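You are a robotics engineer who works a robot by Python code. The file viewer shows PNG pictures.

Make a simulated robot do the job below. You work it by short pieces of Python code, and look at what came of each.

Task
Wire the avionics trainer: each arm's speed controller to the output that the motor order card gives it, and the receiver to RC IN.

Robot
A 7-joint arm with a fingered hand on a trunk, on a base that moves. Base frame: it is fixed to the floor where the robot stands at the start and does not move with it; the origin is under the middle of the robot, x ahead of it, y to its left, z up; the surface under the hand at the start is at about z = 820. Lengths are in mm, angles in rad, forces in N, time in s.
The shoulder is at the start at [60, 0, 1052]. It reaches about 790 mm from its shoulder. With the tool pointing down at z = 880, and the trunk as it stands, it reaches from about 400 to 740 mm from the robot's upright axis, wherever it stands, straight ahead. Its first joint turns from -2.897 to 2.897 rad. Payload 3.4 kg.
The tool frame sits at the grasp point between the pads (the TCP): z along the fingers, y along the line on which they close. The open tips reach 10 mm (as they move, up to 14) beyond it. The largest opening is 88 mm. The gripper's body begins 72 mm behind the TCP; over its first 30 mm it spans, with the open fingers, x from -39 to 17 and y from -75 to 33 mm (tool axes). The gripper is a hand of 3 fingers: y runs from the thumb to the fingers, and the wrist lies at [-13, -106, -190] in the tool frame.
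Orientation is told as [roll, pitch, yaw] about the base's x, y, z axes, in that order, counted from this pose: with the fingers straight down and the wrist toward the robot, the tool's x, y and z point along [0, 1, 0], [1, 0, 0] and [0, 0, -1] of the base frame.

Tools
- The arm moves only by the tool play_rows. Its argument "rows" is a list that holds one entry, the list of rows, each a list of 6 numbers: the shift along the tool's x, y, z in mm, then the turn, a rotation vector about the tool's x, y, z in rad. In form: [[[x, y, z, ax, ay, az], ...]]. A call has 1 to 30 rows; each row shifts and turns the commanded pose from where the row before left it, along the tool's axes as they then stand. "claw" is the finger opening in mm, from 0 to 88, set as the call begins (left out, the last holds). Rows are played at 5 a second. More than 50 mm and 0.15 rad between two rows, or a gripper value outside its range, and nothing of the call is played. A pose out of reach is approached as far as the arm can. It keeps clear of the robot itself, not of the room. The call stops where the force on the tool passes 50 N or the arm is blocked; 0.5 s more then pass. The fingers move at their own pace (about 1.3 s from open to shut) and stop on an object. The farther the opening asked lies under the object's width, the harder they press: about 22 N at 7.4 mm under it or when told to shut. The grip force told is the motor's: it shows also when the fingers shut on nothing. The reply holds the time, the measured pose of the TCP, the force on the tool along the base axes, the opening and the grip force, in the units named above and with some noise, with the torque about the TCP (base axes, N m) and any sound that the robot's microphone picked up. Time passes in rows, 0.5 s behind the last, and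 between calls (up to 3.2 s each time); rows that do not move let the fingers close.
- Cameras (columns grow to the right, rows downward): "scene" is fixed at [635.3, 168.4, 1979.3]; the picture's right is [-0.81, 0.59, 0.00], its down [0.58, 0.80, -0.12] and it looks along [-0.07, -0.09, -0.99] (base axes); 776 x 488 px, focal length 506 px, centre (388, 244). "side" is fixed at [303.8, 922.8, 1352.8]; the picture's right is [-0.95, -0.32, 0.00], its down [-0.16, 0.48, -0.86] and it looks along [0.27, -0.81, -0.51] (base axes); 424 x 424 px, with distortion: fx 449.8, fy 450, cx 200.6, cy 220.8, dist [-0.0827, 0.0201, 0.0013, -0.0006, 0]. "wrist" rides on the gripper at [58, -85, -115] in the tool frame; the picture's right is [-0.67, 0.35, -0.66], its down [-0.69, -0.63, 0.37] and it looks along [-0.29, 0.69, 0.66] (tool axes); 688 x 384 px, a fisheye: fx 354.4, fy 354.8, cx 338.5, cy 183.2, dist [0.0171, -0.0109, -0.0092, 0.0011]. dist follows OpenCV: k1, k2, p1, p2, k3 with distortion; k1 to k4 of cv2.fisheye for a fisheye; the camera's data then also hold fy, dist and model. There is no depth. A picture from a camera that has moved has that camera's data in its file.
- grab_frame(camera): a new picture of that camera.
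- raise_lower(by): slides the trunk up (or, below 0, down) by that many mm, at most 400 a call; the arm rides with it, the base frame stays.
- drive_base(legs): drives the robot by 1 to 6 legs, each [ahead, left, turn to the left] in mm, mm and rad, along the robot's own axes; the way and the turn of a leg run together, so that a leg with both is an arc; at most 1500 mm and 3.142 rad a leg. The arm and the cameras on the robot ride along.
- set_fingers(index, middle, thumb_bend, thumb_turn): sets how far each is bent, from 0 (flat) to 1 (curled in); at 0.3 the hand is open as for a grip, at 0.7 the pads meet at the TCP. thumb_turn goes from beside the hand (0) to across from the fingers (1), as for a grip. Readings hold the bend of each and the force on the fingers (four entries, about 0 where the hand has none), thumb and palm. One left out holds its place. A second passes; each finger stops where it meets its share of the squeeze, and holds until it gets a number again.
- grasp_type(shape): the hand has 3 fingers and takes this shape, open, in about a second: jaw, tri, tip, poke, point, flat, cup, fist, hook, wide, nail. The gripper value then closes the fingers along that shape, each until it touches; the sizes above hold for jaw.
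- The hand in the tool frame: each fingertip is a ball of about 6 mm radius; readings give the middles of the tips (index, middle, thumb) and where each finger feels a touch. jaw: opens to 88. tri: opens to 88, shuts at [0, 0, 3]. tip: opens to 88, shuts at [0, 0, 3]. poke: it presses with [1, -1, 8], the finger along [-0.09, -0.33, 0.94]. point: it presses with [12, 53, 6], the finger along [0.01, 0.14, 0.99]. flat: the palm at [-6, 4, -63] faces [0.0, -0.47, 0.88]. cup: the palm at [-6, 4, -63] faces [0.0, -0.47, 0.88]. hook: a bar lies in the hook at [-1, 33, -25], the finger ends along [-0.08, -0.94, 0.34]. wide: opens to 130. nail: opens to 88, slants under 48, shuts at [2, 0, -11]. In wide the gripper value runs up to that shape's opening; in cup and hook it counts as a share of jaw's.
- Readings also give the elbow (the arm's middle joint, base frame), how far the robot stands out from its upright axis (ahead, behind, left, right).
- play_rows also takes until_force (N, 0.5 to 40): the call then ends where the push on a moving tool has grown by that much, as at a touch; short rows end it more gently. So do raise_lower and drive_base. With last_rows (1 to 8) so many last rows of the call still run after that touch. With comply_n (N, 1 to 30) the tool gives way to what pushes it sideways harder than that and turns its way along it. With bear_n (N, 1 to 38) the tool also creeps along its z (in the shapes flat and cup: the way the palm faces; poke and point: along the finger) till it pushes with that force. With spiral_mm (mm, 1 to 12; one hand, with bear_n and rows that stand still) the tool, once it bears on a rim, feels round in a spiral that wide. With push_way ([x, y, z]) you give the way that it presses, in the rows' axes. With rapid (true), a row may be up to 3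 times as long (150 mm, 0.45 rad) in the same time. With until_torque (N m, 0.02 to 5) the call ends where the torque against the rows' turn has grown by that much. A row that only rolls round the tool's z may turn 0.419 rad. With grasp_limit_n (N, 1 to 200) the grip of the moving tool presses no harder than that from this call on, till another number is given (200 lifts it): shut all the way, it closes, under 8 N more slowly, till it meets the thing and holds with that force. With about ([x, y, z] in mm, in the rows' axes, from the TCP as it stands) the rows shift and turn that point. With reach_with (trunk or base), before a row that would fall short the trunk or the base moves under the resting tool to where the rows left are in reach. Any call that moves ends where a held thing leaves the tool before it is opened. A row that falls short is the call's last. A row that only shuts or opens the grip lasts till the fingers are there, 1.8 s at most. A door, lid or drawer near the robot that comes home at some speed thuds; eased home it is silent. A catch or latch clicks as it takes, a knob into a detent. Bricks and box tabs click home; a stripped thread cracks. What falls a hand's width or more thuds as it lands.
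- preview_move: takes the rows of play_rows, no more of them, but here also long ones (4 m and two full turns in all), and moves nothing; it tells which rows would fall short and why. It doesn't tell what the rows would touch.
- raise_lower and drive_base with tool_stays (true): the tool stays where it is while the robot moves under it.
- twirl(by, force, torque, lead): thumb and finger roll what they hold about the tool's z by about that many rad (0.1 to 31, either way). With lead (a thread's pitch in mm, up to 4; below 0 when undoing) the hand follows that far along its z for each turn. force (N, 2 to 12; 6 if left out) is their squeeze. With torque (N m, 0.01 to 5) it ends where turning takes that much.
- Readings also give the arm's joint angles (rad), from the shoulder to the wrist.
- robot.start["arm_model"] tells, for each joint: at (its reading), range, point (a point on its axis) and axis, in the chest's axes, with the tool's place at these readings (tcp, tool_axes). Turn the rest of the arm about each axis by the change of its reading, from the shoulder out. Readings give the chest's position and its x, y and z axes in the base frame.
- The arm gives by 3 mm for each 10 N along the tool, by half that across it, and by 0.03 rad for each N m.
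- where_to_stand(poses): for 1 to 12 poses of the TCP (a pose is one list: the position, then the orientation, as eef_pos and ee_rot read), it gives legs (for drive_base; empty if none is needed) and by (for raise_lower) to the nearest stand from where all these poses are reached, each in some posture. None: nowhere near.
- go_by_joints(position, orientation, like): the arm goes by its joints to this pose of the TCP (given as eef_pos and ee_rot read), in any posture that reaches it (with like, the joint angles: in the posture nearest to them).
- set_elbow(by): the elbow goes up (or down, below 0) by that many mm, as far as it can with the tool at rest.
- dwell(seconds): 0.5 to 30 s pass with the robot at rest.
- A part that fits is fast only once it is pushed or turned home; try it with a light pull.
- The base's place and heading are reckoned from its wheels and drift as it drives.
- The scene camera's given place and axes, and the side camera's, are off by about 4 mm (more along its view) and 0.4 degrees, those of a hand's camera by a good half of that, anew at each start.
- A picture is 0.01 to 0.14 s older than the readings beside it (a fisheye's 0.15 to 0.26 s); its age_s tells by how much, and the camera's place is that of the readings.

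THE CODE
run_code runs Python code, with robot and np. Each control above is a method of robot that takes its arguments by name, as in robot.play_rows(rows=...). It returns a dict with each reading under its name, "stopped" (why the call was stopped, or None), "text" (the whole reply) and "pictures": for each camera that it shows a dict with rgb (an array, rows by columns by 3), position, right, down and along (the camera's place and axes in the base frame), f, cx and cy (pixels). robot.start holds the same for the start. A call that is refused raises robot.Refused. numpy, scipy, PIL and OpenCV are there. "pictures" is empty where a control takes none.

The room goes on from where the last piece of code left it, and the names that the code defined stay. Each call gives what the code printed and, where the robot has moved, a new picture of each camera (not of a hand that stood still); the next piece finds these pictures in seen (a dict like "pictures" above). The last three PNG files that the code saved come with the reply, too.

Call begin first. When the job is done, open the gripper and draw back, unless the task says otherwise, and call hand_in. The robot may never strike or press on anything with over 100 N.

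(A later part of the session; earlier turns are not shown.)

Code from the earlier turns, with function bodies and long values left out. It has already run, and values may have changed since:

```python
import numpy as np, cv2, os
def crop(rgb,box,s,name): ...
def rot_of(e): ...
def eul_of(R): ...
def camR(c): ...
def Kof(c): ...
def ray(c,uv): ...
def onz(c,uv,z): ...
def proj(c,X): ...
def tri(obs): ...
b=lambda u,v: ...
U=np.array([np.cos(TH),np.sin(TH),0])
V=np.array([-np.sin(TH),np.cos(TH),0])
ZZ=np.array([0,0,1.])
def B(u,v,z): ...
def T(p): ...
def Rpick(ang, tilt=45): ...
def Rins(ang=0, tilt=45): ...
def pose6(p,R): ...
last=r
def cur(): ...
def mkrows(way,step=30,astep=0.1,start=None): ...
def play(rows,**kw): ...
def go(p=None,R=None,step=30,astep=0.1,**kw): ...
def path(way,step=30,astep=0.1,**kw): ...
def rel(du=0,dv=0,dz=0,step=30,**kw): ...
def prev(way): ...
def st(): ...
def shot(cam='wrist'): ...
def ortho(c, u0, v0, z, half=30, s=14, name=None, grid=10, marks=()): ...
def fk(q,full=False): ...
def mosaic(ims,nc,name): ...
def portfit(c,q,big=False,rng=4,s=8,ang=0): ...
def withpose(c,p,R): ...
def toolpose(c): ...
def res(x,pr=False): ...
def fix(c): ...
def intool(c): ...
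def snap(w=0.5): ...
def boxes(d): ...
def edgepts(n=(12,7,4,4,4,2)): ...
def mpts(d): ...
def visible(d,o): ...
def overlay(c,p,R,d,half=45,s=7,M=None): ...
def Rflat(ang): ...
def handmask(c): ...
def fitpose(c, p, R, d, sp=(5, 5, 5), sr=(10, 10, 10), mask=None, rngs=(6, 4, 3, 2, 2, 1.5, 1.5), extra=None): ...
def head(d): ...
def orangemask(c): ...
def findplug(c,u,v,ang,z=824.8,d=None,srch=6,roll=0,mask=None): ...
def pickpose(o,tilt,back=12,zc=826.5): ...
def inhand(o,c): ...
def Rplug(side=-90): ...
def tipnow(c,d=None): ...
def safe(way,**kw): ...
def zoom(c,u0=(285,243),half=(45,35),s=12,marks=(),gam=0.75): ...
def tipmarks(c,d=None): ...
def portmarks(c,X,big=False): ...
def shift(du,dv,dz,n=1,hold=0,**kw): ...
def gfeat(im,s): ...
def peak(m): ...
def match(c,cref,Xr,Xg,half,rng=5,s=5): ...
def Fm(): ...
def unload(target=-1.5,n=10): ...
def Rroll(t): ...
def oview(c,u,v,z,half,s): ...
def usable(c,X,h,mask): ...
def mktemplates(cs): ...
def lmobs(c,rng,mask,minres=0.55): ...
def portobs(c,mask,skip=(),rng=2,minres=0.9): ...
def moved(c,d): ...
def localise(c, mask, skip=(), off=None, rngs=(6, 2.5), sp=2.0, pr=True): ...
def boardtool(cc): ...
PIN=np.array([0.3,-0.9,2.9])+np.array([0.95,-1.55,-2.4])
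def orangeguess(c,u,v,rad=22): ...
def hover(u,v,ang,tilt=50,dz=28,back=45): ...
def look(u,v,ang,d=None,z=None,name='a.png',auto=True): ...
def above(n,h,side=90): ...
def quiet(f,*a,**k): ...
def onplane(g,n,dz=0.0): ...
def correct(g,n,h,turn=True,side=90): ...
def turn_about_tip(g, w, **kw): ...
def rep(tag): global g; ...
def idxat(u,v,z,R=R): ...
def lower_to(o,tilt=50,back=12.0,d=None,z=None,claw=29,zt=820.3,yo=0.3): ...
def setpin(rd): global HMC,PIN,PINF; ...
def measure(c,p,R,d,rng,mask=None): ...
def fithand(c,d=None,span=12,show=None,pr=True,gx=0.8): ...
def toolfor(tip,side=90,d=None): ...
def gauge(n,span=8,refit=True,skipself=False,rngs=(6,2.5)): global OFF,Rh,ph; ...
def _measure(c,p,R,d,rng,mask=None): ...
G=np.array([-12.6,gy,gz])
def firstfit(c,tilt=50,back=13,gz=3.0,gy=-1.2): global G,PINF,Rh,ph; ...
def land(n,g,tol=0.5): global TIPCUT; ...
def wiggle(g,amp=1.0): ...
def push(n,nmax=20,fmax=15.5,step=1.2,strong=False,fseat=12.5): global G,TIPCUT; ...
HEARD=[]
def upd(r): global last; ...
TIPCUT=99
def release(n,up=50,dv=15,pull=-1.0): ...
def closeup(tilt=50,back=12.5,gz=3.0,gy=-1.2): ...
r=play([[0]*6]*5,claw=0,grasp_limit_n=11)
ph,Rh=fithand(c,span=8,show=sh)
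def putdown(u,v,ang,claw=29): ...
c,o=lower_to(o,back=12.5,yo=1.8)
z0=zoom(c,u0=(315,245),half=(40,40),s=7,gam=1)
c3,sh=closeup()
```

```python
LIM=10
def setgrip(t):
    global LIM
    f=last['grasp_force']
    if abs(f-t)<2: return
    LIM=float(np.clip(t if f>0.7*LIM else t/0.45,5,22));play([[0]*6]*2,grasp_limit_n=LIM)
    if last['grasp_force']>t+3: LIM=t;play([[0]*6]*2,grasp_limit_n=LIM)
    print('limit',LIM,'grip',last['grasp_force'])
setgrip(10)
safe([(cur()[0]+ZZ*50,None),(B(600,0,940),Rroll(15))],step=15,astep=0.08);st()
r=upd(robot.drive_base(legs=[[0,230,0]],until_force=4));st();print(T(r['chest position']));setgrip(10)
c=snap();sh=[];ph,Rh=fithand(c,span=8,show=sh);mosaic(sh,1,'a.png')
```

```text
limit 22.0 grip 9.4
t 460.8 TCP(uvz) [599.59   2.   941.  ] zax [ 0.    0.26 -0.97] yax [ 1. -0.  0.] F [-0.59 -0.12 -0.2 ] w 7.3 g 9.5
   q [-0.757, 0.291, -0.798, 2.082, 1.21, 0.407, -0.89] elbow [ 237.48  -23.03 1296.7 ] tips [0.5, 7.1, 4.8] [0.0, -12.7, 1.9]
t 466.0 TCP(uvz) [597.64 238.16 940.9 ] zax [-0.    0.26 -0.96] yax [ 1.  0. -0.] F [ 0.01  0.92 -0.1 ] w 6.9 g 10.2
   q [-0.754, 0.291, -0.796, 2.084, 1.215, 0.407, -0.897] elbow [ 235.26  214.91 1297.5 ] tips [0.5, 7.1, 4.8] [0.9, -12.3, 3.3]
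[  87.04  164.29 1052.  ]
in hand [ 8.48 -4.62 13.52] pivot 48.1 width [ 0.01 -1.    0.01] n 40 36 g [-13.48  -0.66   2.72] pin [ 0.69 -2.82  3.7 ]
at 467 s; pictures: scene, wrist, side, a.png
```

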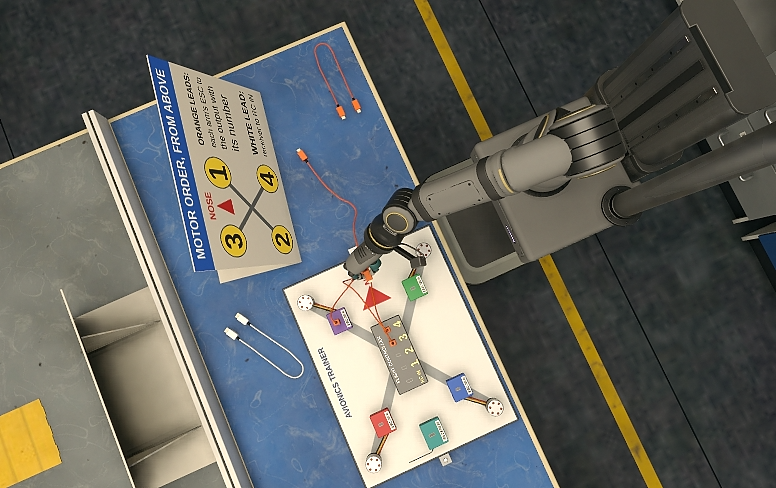

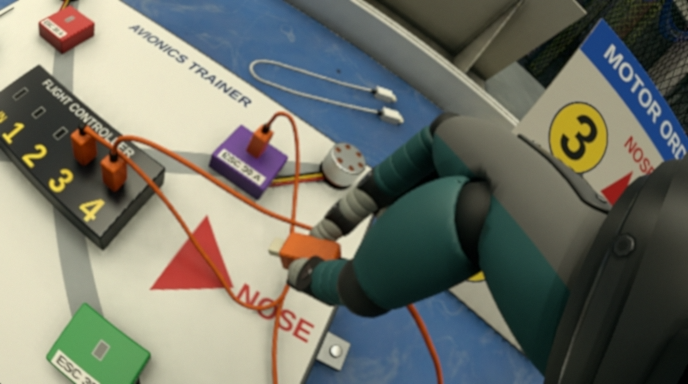

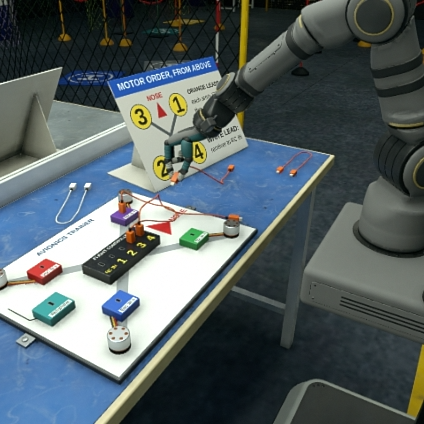

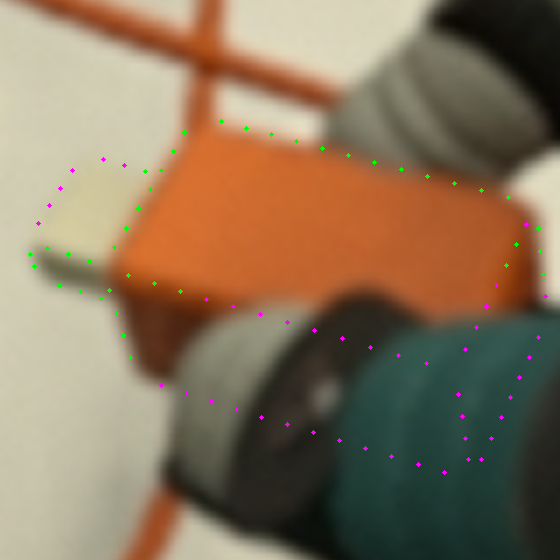

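```python
OFF=np.array([0,0,0.])
r=upd(robot.drive_base(legs=[[0,110,0]],tool_stays=True));print(T(r['chest position']))
safe([(B(560,320,945),Rroll(-15)),(B(560,410,935),Rroll(-38)),above('2',42)],step=12,astep=0.07,until_force=4);st();setgrip(10)
g=gauge('2',rngs=(14,5,2.5))
safe([above('2',12)],step=10);g=gauge('2');ims=[g['im']]
correct(g,'2',4);g=gauge('2',4);ims.append(g['im']);mosaic(ims,1,'a.png')
```

```text
[  87.39  275.69 1053.  ]
t 479.6 TCP(uvz) [612.06 423.31 921.8 ] zax [-0.   -0.67 -0.74] yax [ 1.    0.   -0.01] F [ 0.15  0.24 -0.4 ] w 7.3 g 10.1
   q [-1.477, 1.234, -1.344, 1.613, 0.387, 0.738, 0.166] elbow [ 200.86  520.54 1130.3 ] tips [0.5, 7.1, 4.8] [0.6, -12.3, 2.4]
loc n 15 med px 0.27 max 0.9 d [ 3.38 -4.65  0.09 -1.33  2.14 -8.16] sd [0.12 0.14 0.2 ]
in hand [ 9.04 -3.93 13.56] pivot 47.1 width [ 0.03 -1.   -0.  ] n 47 38 g [-14.    -0.18   2.7 ] pin [ 0.67 -2.64  3.51]
tip-port [ 4.81 -4.69 44.2 ] axis [ 0.01  0.02 -1.  ] width [-1.    0.03 -0.01] F [-0.32  0.29  0.31]
loc n 10 med px 0.42 max 0.8 d [ 3.6  -4.23  0.63 -0.66 -0.9  -5.42] sd [0.22 0.14 0.21]
in hand [ 8.63 -4.55 13.56] pivot 48.0 width [ 0.03 -1.   -0.02] n 47 34 g [-13.75  -0.69   2.82] pin [ 0.7 -2.5  3.5]
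tip-port [-3.82  0.76 12.61] axis [ 0.   -0.02 -1.  ] width [-1.    0.03 -0.  ] F [0.03 0.31 0.03]
loc n 8 med px 0.37 max 0.7 d [ 3.16 -3.96  0.71 -0.79 -0.86 -4.68] sd [0.22 0.13 0.2 ]
in hand [ 8.62 -4.41 13.58] pivot 48.2 width [ 0.03 -1.   -0.01] n 46 37 g [-13.77  -0.87   2.83] pin [ 0.71 -2.35  3.48]
tip-port [-0.74 -0.09  2.81] axis [ 0.01 -0.01 -1.  ] width [-1.    0.   -0.01] F [-0.09  0.09  0.34]
at 484 s; pictures: scene, wrist, side, a.png
```

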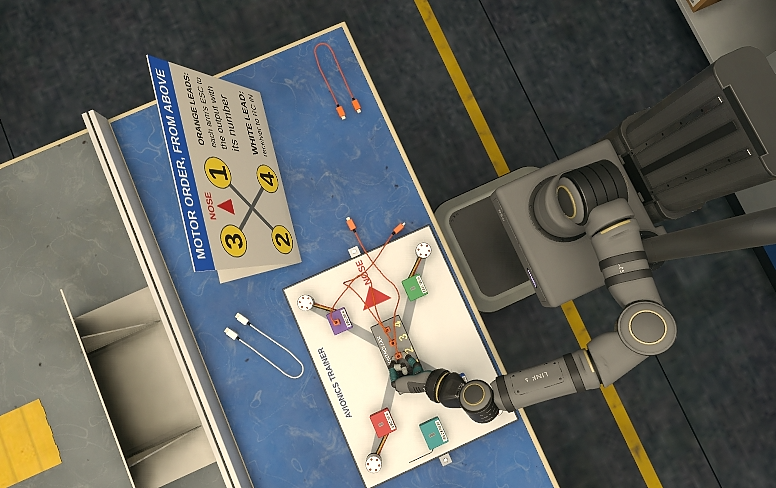

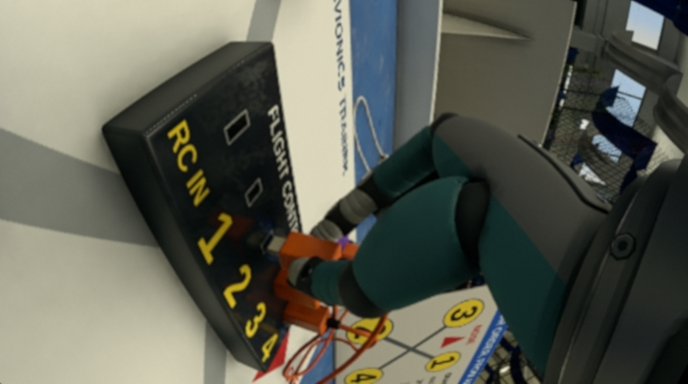

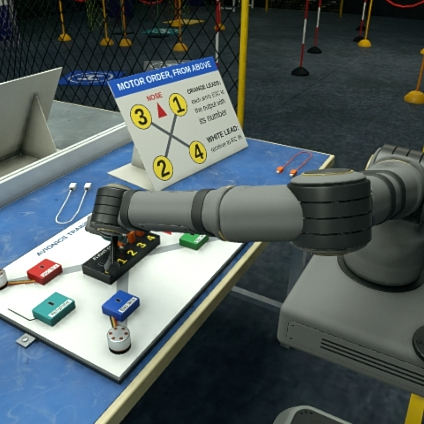

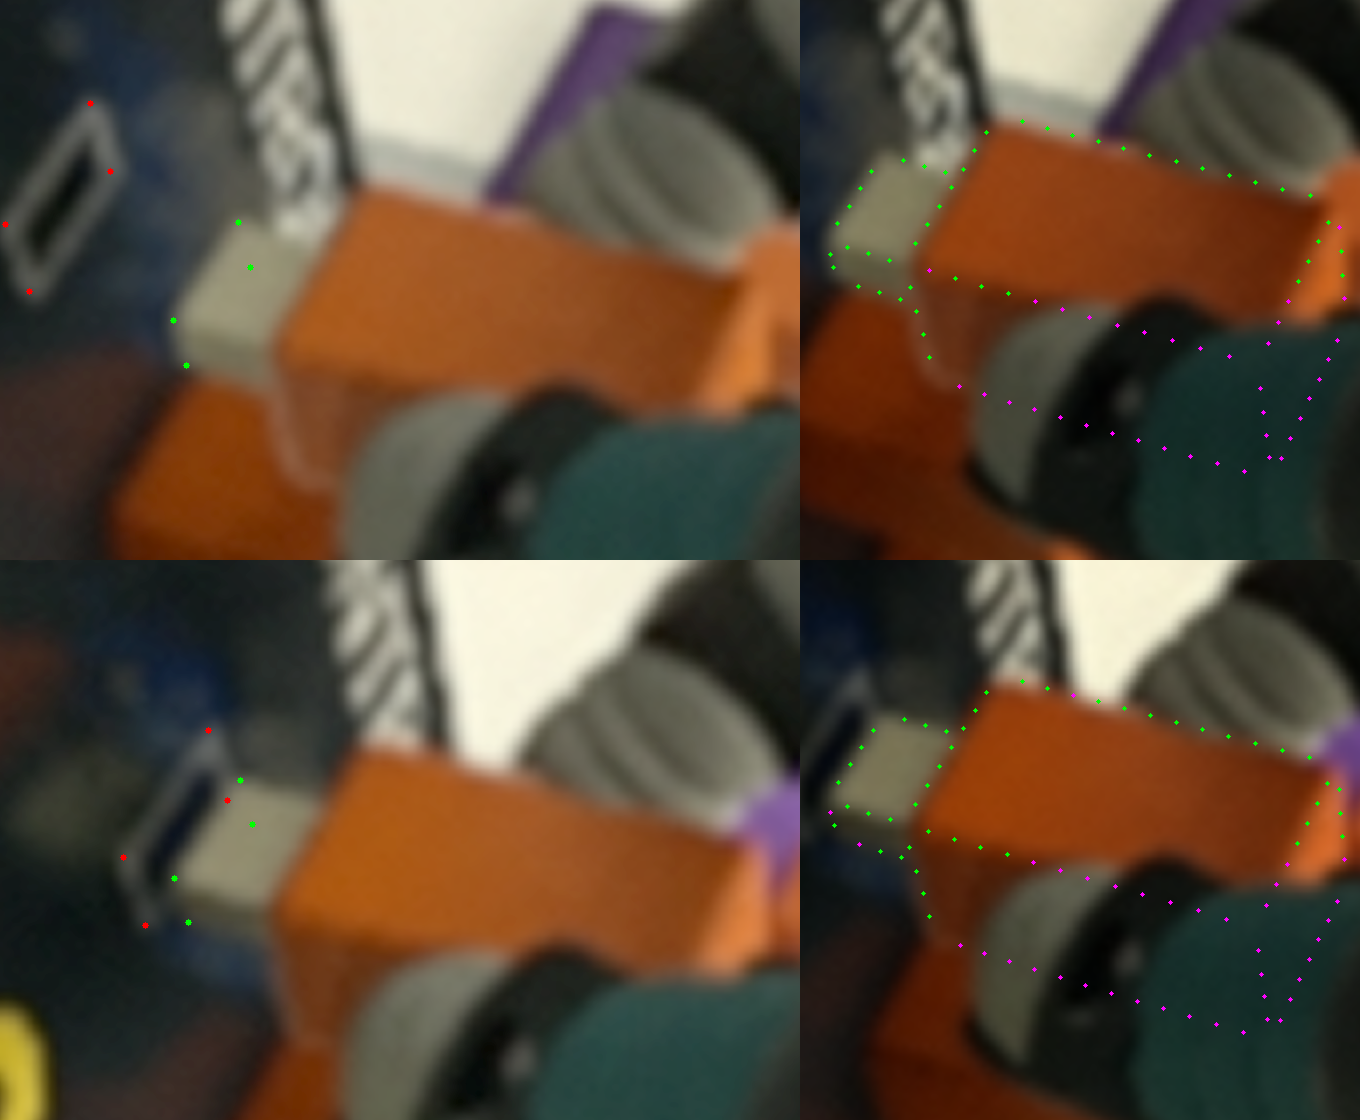

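```python
def push(n,nmax=22,fmax=16.5,step=1.2,strong=False,fseat=12.0,fv=0.1):
    global G,TIPCUT,LIM
    zs=[];n0=len(HEARD);nw=0;TIPCUT=3
    for k in range(nmax):
        r=quiet(shift,0,0,-step,n=2,hold=3);F=Fm()
        g=quiet(gauge,n,4,skipself=True);G[0]=0.5*G[0]+0.5*(Rh.T@(PIN-ph))[0];e=g['e'];snapped=len(HEARD)>n0
        if e[2]<-2: TIPCUT=0.01
        print(k,'F',F,'tip',e,'axis',g['ax'][:2],'gx %.1f'%G[0],'grip',r['grasp_force'],HEARD[n0:] or '');zs.append(zoom(g['c'],u0=(300,245),half=(45,32),s=5))
        if snapped and F[2]>fseat: break
        if F[2]>fmax: break
        if not snapped and ((F[2]>2.5 and e[2]>-0.15) or np.hypot(*g['ax'][:2])>0.22): print('does not sink');break
        if not strong and last['grasp_force']>13: LIM=11;play([[0]*6],grasp_limit_n=LIM)
        if not snapped and F[2]>4.5 and e[2]>-2.0:
            if nw>=3 and F[2]>8: print('stuck');break
            if np.hypot(*g['ax'][:2])>0.04: shift(*np.clip(g['ax'][:2]*15,-1.5,1.5),0,n=2)
            r=wiggle(g);nw+=1;print('  rocked',Fm());continue
        if not strong and F[2]>5.5: LIM=18;play([[0]*6],grasp_limit_n=LIM);strong=True
        L_=F[:2]-[0,fv*F[2]]
        if np.hypot(*L_)>1.0: shift(*np.clip(L_*0.18,-.5,.5),0)
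    TIPCUT=99;mosaic(zs[-12:],3,'c.png');return len(HEARD)>n0
def inmouth(g): return g['e'][2]<-0.3 and np.hypot(*g['e'][:2])<1.6
g=land('2',g);ok=False
if inmouth(g): ok=push('2')
print(ok)
```

```text
tip [ 0.82 -0.05  1.45] axis [ 0.01 -0.01]
  tip [ 0.74 -0.01  1.47] axis [ 0.01 -0.01]
  tip [-0.12 -0.    1.09] axis [ 0.02 -0.01]
loc n 8 med px 0.43 max 0.7 d [ 3.01 -5.15  0.14 -1.02 -0.29 -4.15] sd [0.22 0.13 0.2 ]
in hand [ 8.68 -4.88 12.86] pivot 44.8 width [-0.02 -1.   -0.01] n 42 31 g [-13.34  -1.     2.83] pin [ 0.42 -2.3   3.5 ]
tip-port [-0.58 -0.54 -0.7 ] axis [-0.03  0.05 -1.  ] width [-1.   -0.03  0.03] F [-0.38  0.42  0.  ]
pinch [ 0.94  1.24 20.39]
0 F [-0.84  0.52  0.45] tip [-0.49 -0.6  -0.46] axis [-0.01  0.06] gx -13.7 grip 10.2 
1 F [-0.2   0.27  2.97] tip [-0.5  -0.19 -0.78] axis [-0.    0.01] gx -13.5 grip 21.5 
2 F [0.16 0.26 4.91] tip [-0.55  0.34 -1.06] axis [-0.01 -0.06] gx -13.1 grip 10.6 
  rocked [-1.16 -0.12  3.7 ]
3 F [-0.99 -0.12  5.14] tip [-0.06  0.07 -1.87] axis [0.   0.01] gx -12.8 grip 11.3 
  rocked [ 0.02 -0.09  3.3 ]
4 F [-0.18  0.36  5.84] tip [-0.05  0.3  -2.5 ] axis [-0.01  0.  ] gx -12.5 grip 11.3 
5 F [0.92 0.07 5.03] tip [-0.19  0.06 -2.7 ] axis [-0.01 -0.04] gx -12.2 grip 17.7 
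6 F [0.49 0.48 8.29] tip [-0.02  0.05 -3.28] axis [0. 0.] gx -12.1 grip 18.3 
7 F [-0.25  1.04  7.04] tip [-0.03  0.34 -5.63] axis [0.02 0.03] gx -12.2 grip 17.7 [(510.7, 'snap')]
8 F [-0.16  1.07  7.65] tip [-0.72  0.7  -5.83] axis [0.01 0.01] gx -12.2 grip 18.5 [(510.7, 'snap')]
9 F [-1.17  1.07  8.35] tip [-0.19  0.15 -5.92] axis [ 0.02 -0.05] gx -12.1 grip 18.1 [(510.7, 'snap')]
10 F [-0.18  0.55 10.69] tip [-0.83  1.06 -5.85] axis [-0.   -0.02] gx -11.8 grip 17.4 [(510.7, 'snap')]
11 F [-1.95  1.59 12.66] tip [-0.51  0.44 -6.17] axis [ 0.01 -0.03] gx -11.6 grip 18.0 [(510.7, 'snap')]
True
at 518 s; pictures: scene, wrist, side, a.png, c.png
```

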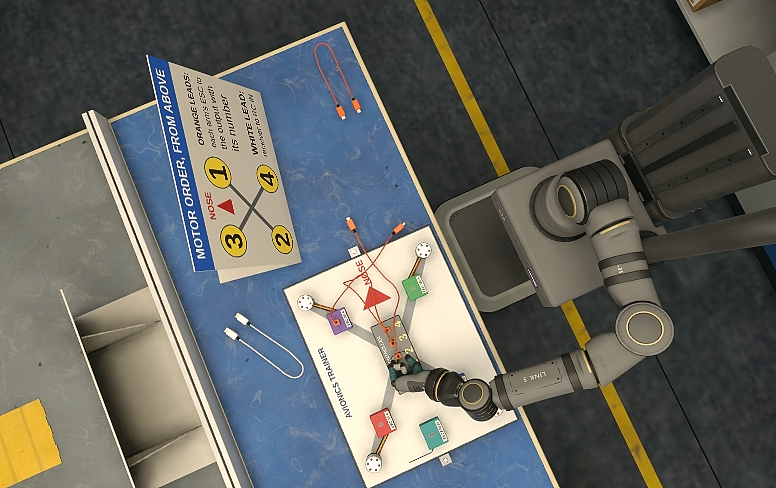

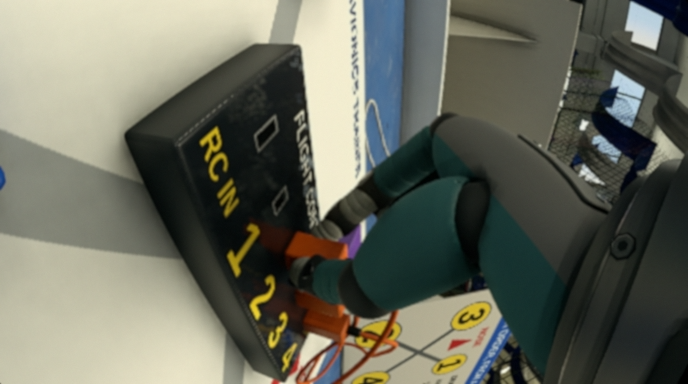

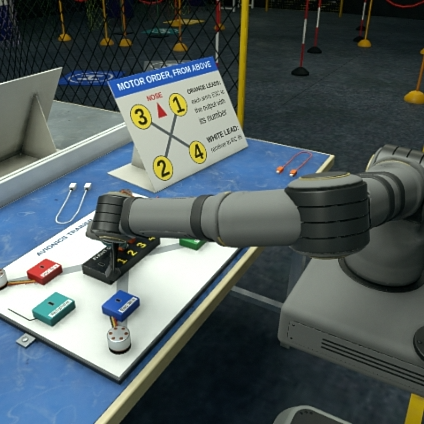

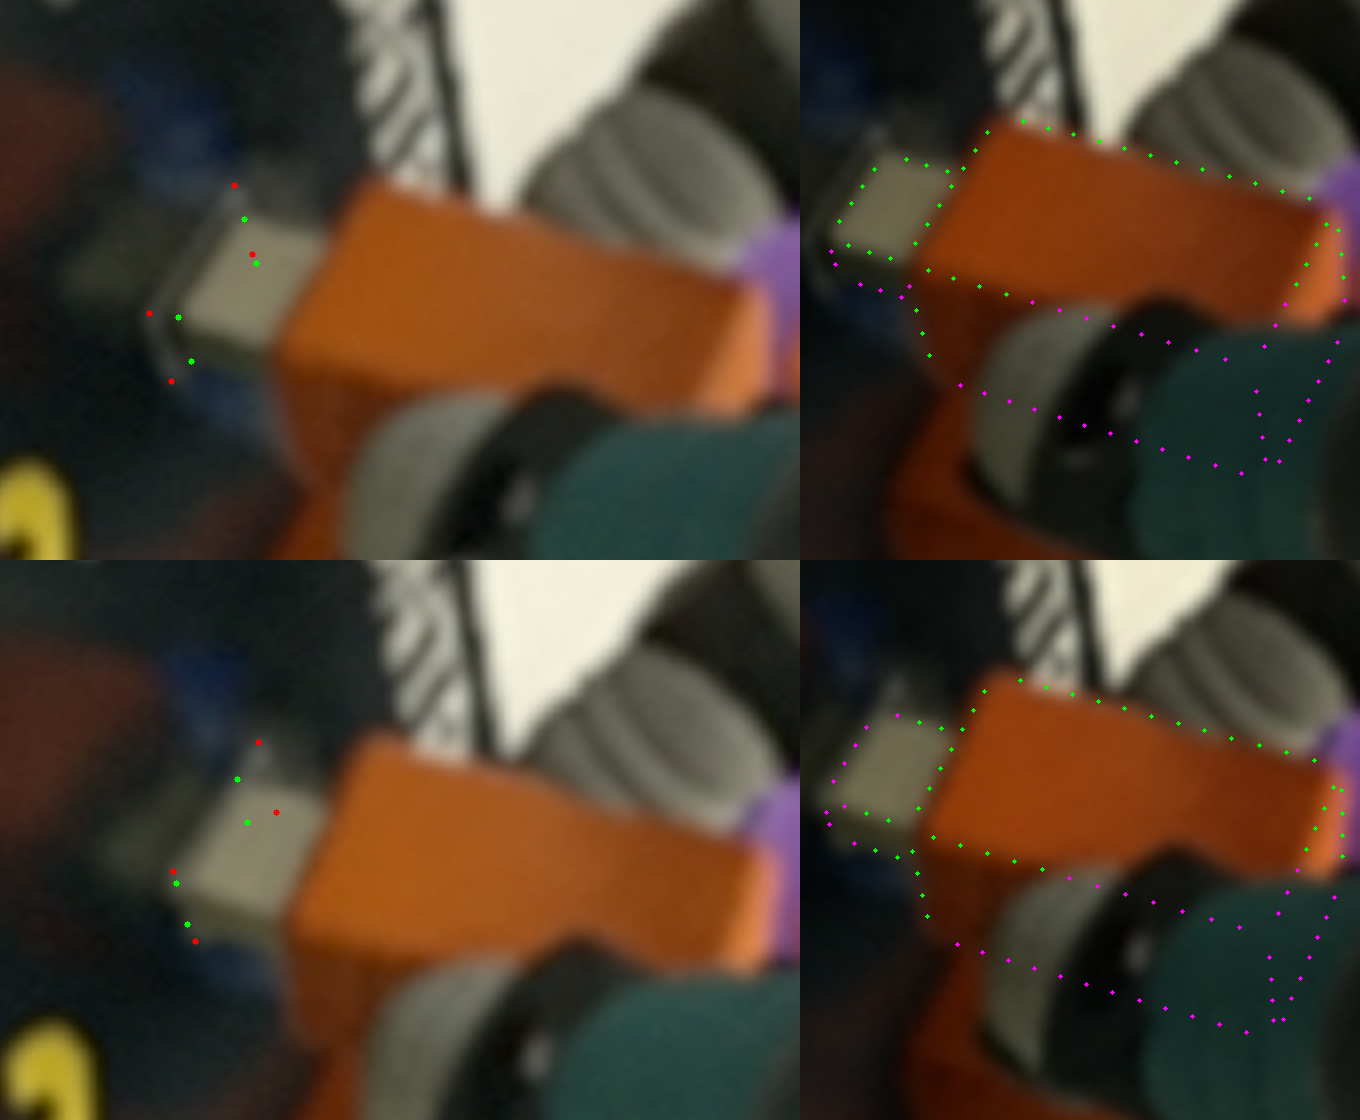

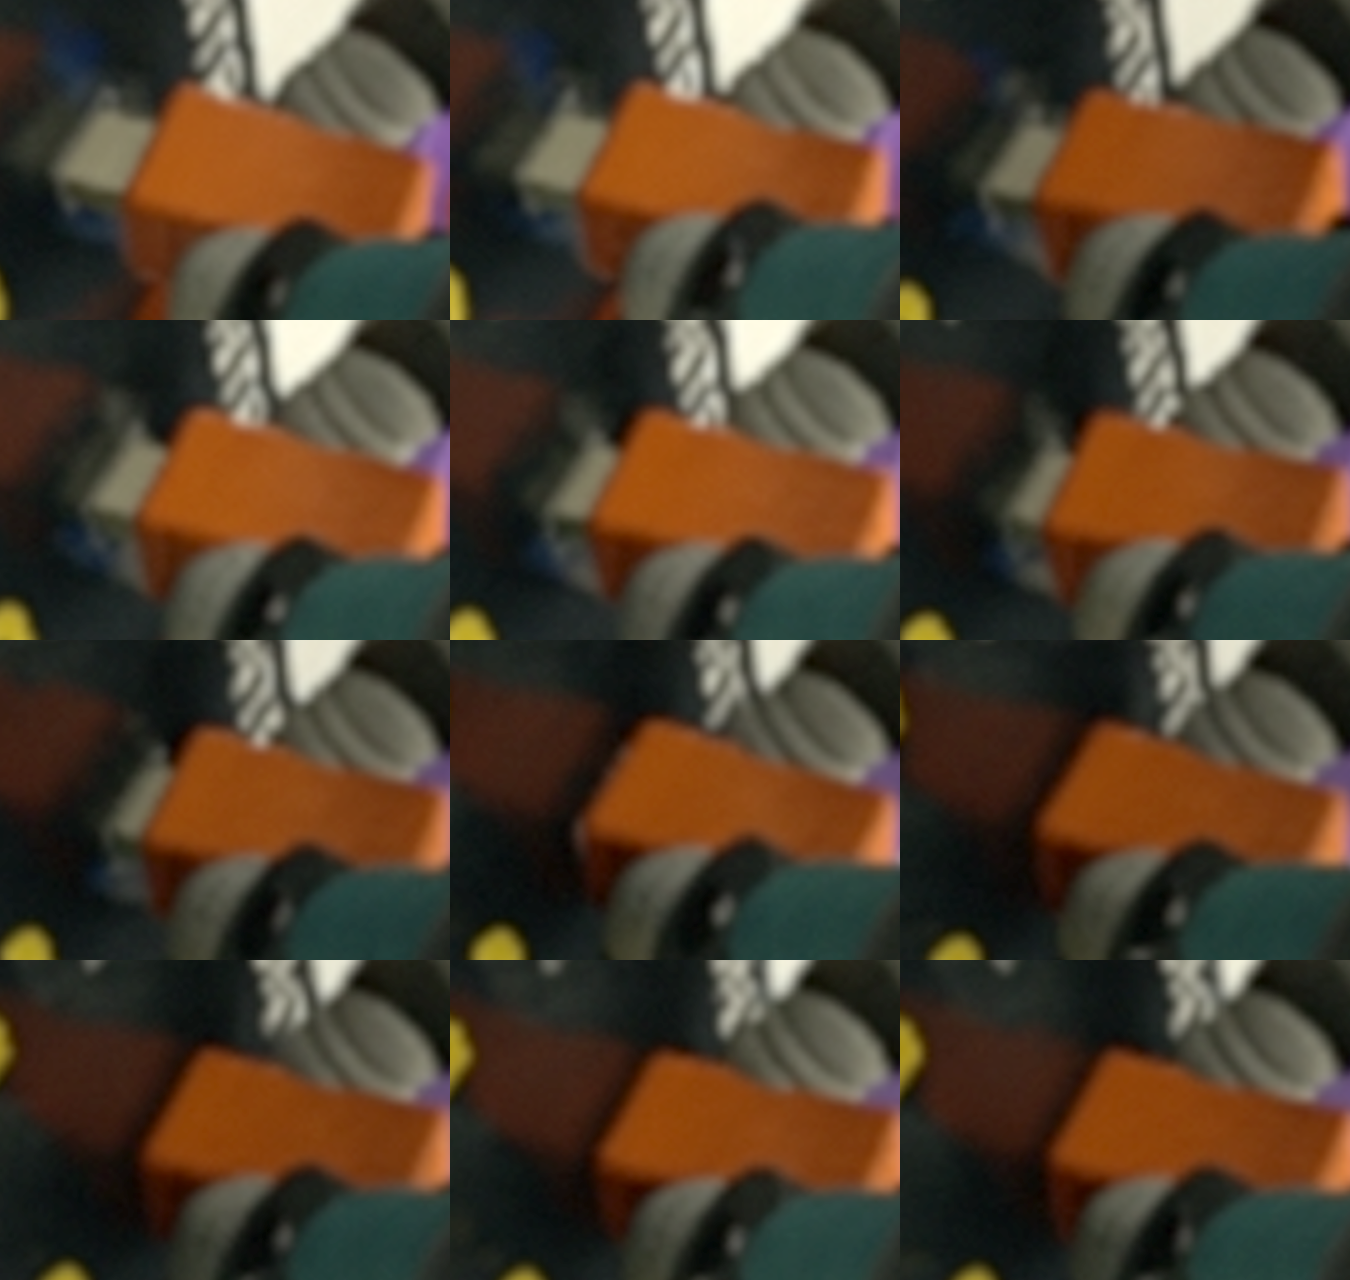

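```python
release('2');LIM=10
safe([(B(590,400,1000),Rroll(-15)),(B(580,250,990),Rroll(0))]);st()
r=upd(robot.drive_base(legs=[[0,-130,0]]));print(T(r['chest position']))
safe([(B(600,80,900),Rroll(0))]);st();c=snap()
mosaic([ortho(c,560,130,826,(110,80),5,grid=20)],1,'a.png')
```

```text
pull [ 1.63  1.   -1.81]
t 526.3 TCP(uvz) [604.73 437.59 883.  ] zax [ 0.01 -0.67 -0.74] yax [ 1.    0.03 -0.01] F [ 0.18 -0.08 -0.47] w 30.3 g 0.0
   q [-1.496, 1.307, -1.286, 1.613, 0.408, 0.693, 0.225] elbow [ 196.71  528.55 1112.5 ] tips [0.3, 19.8, 3.1] [-0.5, -21.8, 3.3]
t 531.5 TCP(uvz) [581.01 250.98 989.2 ] zax [ 0. -0. -1.] yax [ 1. -0.  0.] F [-0.1   0.49  0.7 ] w 30.3 g 0.1
   q [-1.091, 0.168, -1.286, 2.066, 0.581, 0.438, -0.581] elbow [ 199.88  308.7  1308.9 ] tips [0.3, 19.8, 3.1] [-0.5, -21.8, 3.3]
[  88.3   147.79 1052.2 ]
t 534.1 TCP(uvz) [599.14  81.55 899.5 ] zax [-0. -0. -1.] yax [ 1. -0. -0.] F [ 0.33  0.38 -0.6 ] w 30.3 g 0.0
   q [-0.408, 0.403, -0.716, 2.059, 1.306, 0.37, -1.328] elbow [ 270.42  176.48 1284.5 ] tips [0.3, 19.8, 3.1] [-0.5, -21.8, 3.3]
at 535 s; pictures: scene, wrist, side, b.png, a.png
```

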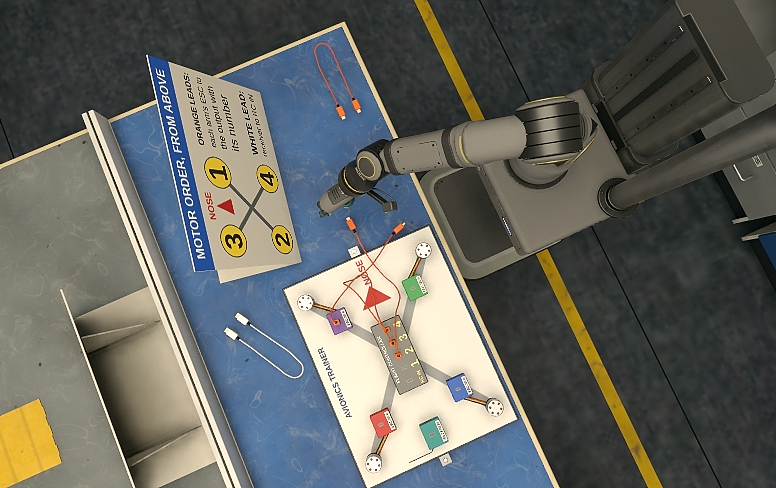

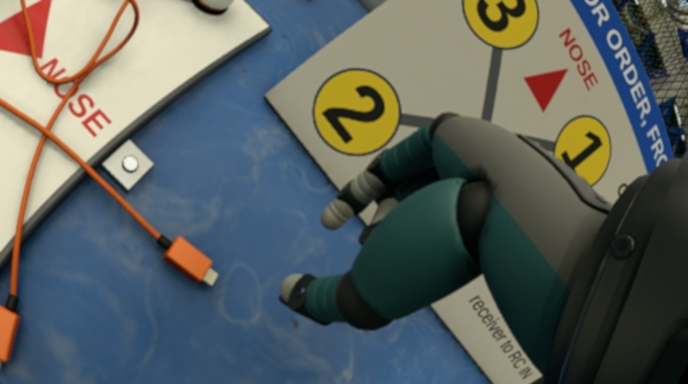

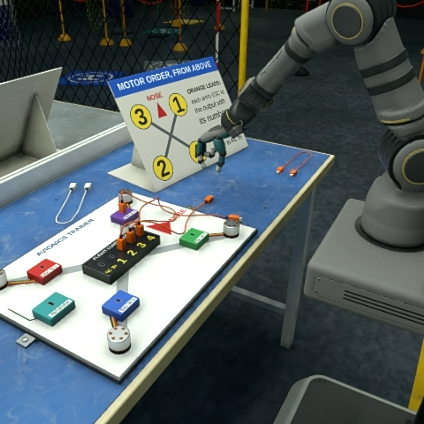

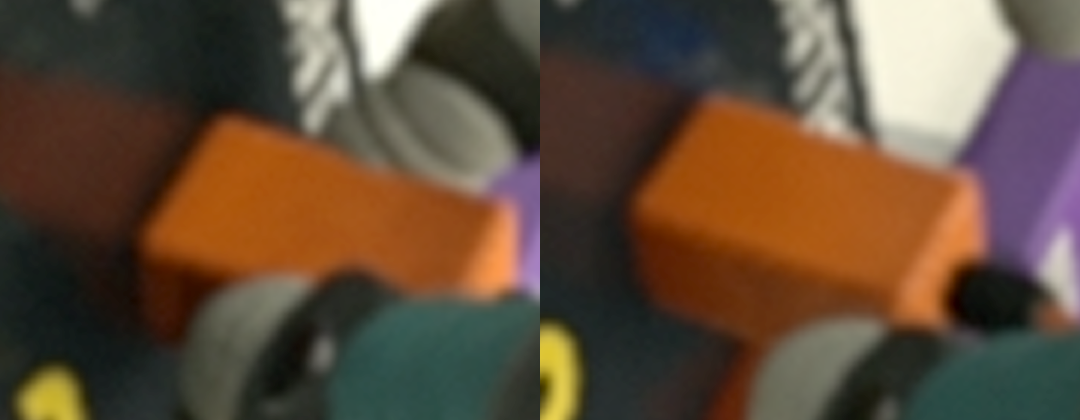

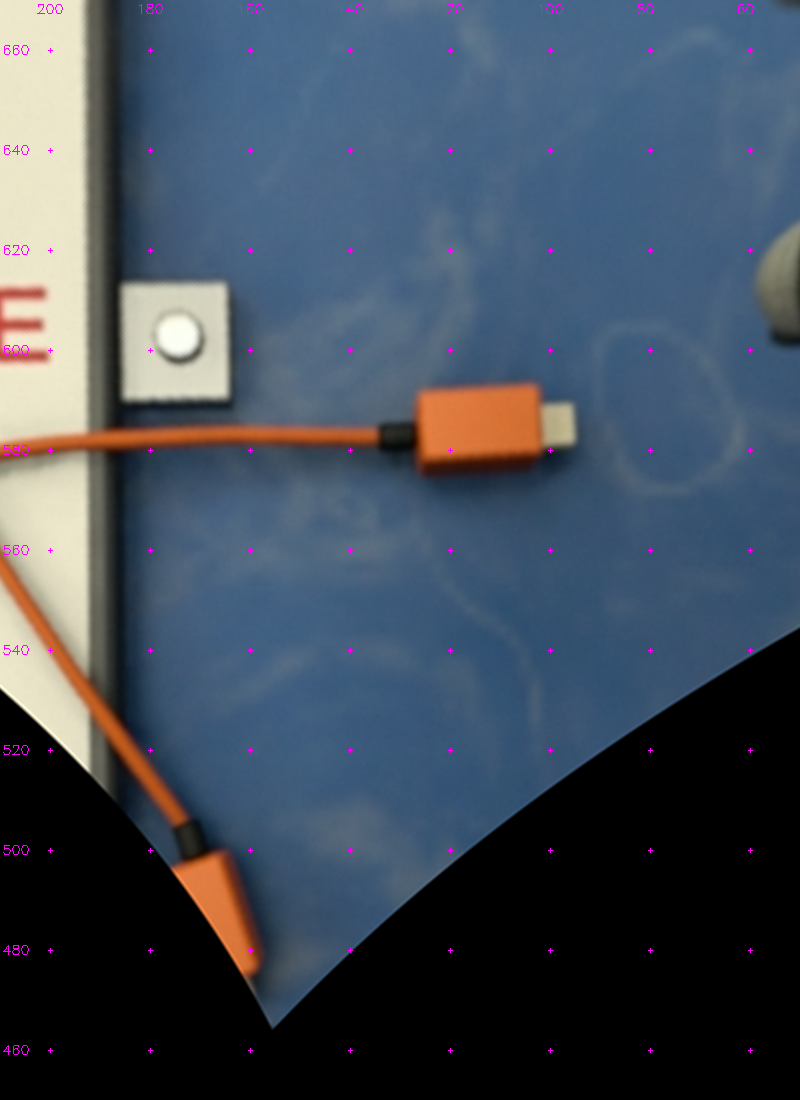

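```python
def Rtop(yang):
    a=np.radians(yang);y=np.cos(a)*U+np.sin(a)*V;return np.array([np.cross(y,-ZZ),y,-ZZ]).T
def reorient(o,yang,dang,to,back=11.7,claw=29,lift=5):
    R=Rtop(yang);g_=o[0]-back*o[1][:,0];g_[2]=830.5
    safe([(g_+ZZ*30,R),(g_+ZZ*6,R)],step=12,claw=claw)
    quiet(shift,0,0,-12,n=12,until_force=2.5);st();shift(0,0,0.8)
    r=play([[0]*6]*8,claw=0,grasp_limit_n=12);print('grip',r['grasp_force'],r['gripper_width']);shift(0,0,lift,n=2);c1=snap(0)
    z=cur()[0][2];safe([(B(to[0],to[1],z),Rtop(yang+dang))],step=6,astep=0.08,until_force=5)
    quiet(shift,0,0,-lift-4,n=lift+4,until_force=1.5);play([[0]*6]*4,claw=claw);c2=snap(0);shift(0,0,30,n=3)
    mosaic([zoom(k,u0=(315,250),half=(55,45),s=5,gam=1) for k in(c1,c2)],2,'b.png')
o=findplug(c,585,102,-87,srch=3)
reorient(o,head(o[1][:,0])+90,75,(603,122))
```

```text
plug front [584.61 102.74 824.78] head -86.5 79 59
t 538.9 TCP(uvz) [585.34 111.84 829.1 ] zax [-0. -0. -1.] yax [ 1.    0.06 -0.  ] F [-0.8  -0.58  1.6 ] w 30.6 g 0.2
   q [-0.387, 0.559, -0.606, 2.138, 1.96, 0.384, -1.95] elbow [ 307.33  192.81 1258.  ] tips [0.3, 19.8, 3.1] [0.5, -20.9, 1.5]
grip 12.1 12.3
at 552 s; pictures: scene, wrist, side, b.png
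```

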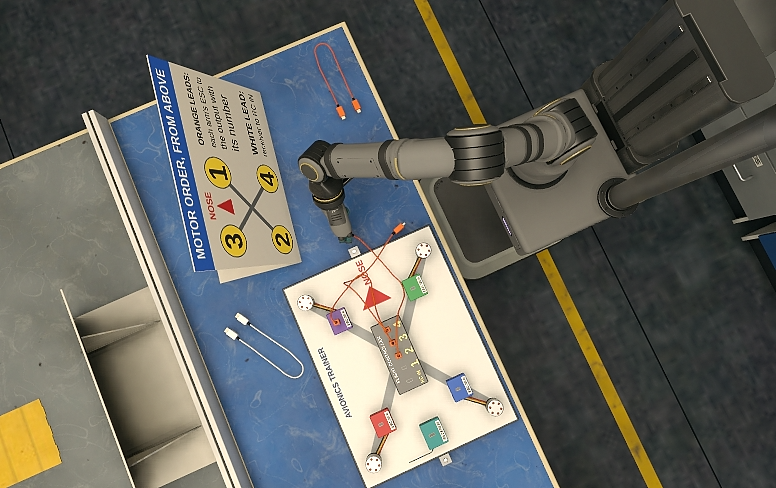

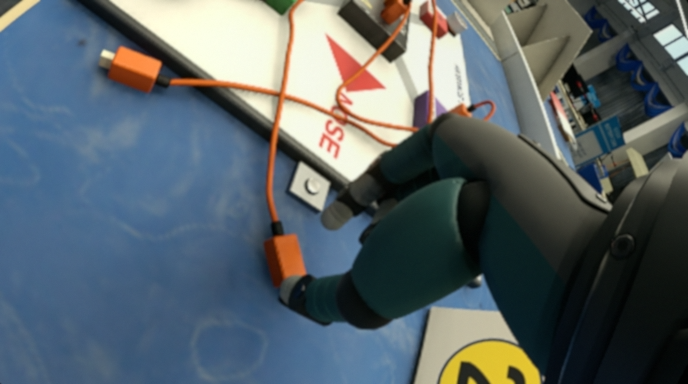

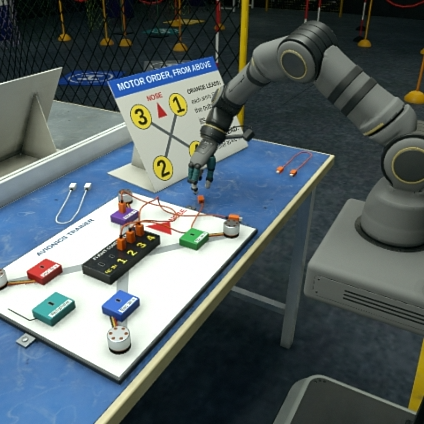

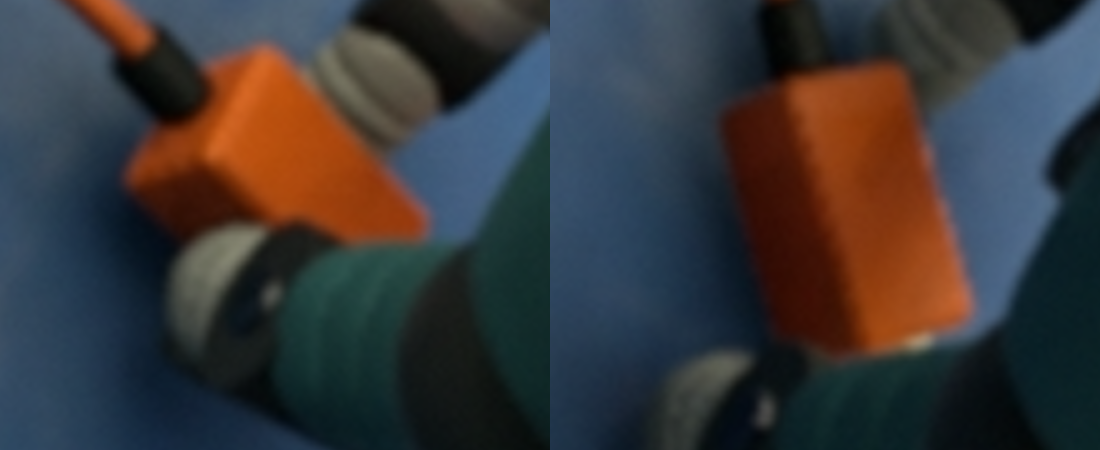

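```python
safe([(B(600,100,900),Rtop(60)),(B(625,80,895),Rtop(0))]);c=snap();st()
mosaic([ortho(c,590,140,829,(70,70),6,grid=20)],1,'a.png')
g_=orangeguess(c,600,120,25);print(g_)
for ang in(-60,-50,-40):
    print(ang,robot.where_to_stand(poses=[pose6(B(600,120,z),Rpick(ang,50)) for z in(829,880)])['text'].replace('\n',' '))
```

```text
t 556.4 TCP(uvz) [624.08  80.61 897.1 ] zax [ 0.  0. -1.] yax [ 1. -0.  0.] F [-0.4  -0.02 -0.15] w 27.8 g 0.1
   q [-0.454, 0.532, -0.789, 1.95, 1.365, 0.45, -1.302] elbow [ 295.37  197.12 1266.  ] tips [0.2, 20.8, 4.1] [-0.3, -21.0, 2.9]
[600.51 125.36]
-60 legs: [[75.0, 0.0, 0.0]] by: 0.0
-50 legs: [] by: -100.0
-40 legs: [] by: 0.0
at 556 s; pictures: scene, wrist, side, a.png
```

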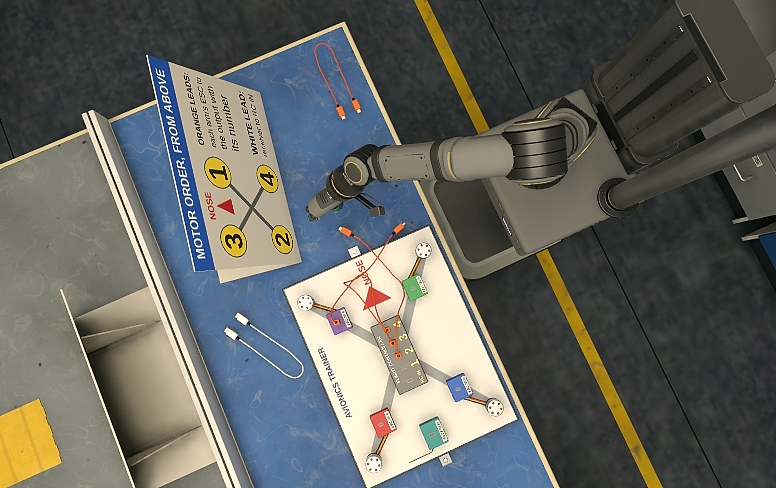

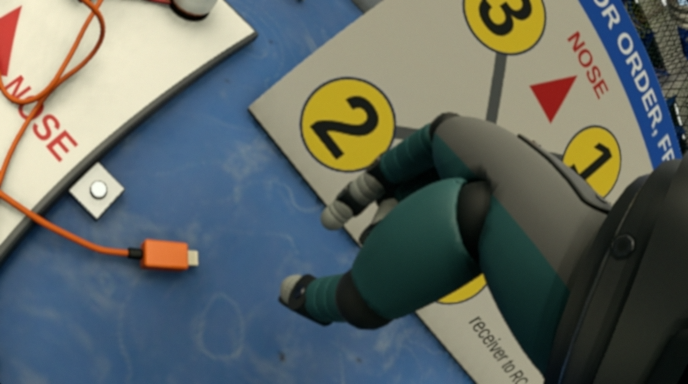

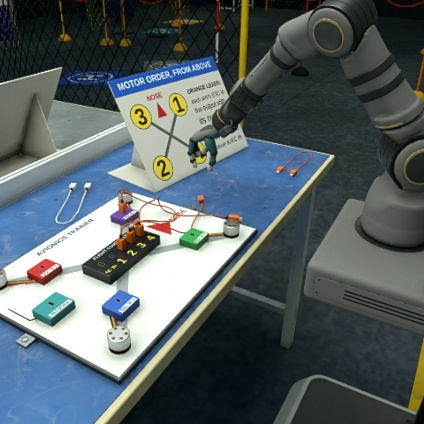

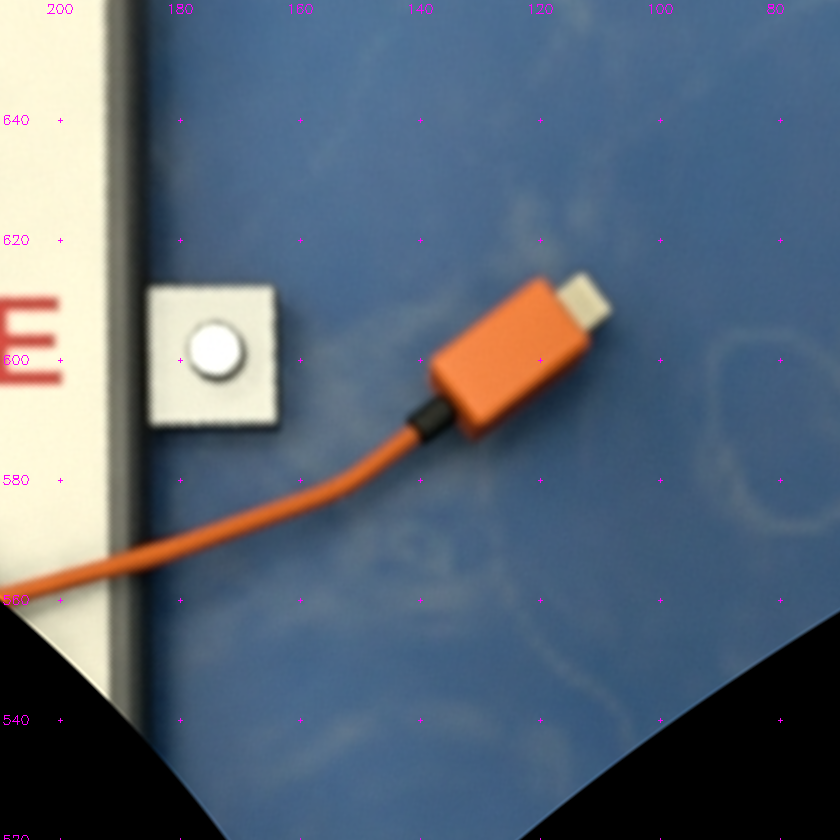

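```python
safe([(B(600,120,980),Rtop(0))])
r=upd(robot.drive_base(legs=[[20,150,0]],tool_stays=True));st();print(T(r['chest position']))
way=[(B(590,140,980),Rpick(20,20)),(B(585,150,960),Rpick(-30,40)),(B(580,152,920),Rpick(-52,48)),(B(600,126,829),Rpick(-52,48))]
print(prev(way))
```

```text
t 561.7 TCP(uvz) [603.4  118.75 977.5 ] zax [-0.   -0.01 -1.  ] yax [ 1.    0.01 -0.  ] F [-0.17 -0.14 -0.5 ] w 27.8 g 0.1
   q [-0.319, 0.41, -1.007, 1.864, 1.101, 0.744, -1.283] elbow [ 290.06  307.22 1285.2 ] tips [0.2, 20.8, 4.1] [-0.3, -21.0, 2.9]
[ 106.66  294.21 1054.1 ]
every row is in reach
fingertips at the last pose, as now bent (base frame): [[594.0, -14.0, 827.0], [600.0, 31.0, 851.0], [632.0, 5.0, 828.0]]
at 562 s; pictures: scene, wrist, side
```

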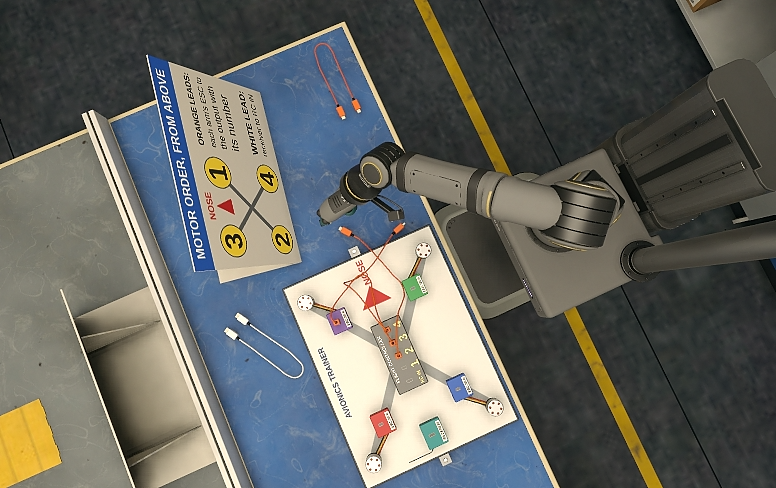

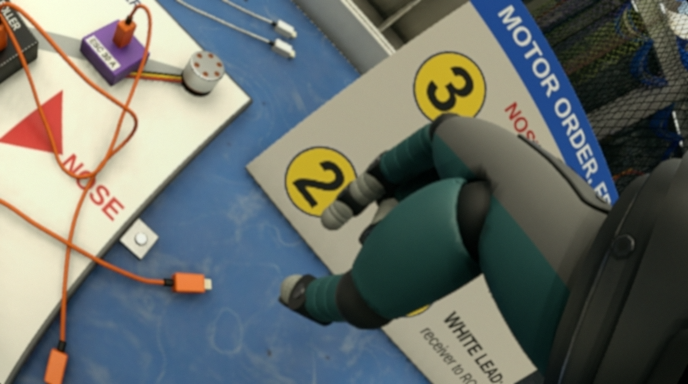

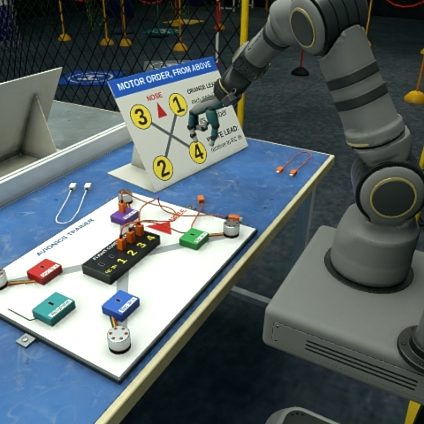

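```python
o0=findplug(snap(),608,116,-52,srch=6)
safe(way[:2]+[(B(590,140,900),Rpick(-52,48)),(B(590,140,868),Rpick(-52,48))],step=20,astep=0.08);st();t=T(o0[0]);c,o=look(t[0],t[1],-52,auto=False)
crop(shot('side')['rgb'],(60,130,280,290),5,'b.png')
```

```text
plug front [609.01 119.36 824.78] head -51.9 68 62
t 570.4 TCP(uvz) [589.08 138.5  867.8 ] zax [ 0.46 -0.59 -0.67] yax [-0.79 -0.61 -0.  ] F [-0.24  0.15  0.4 ] w 27.8 g 0.0
   q [-1.028, 1.798, -1.546, 1.754, 0.88, 1.103, 2.297] elbow [323.97 497.84 987.3 ] tips [0.2, 20.8, 4.1] [-0.3, -21.0, 2.9]
plug front [612.64 120.49 825.19] head -51.1 33 29
at 571 s; pictures: scene, wrist, side, a.png, b.png
```

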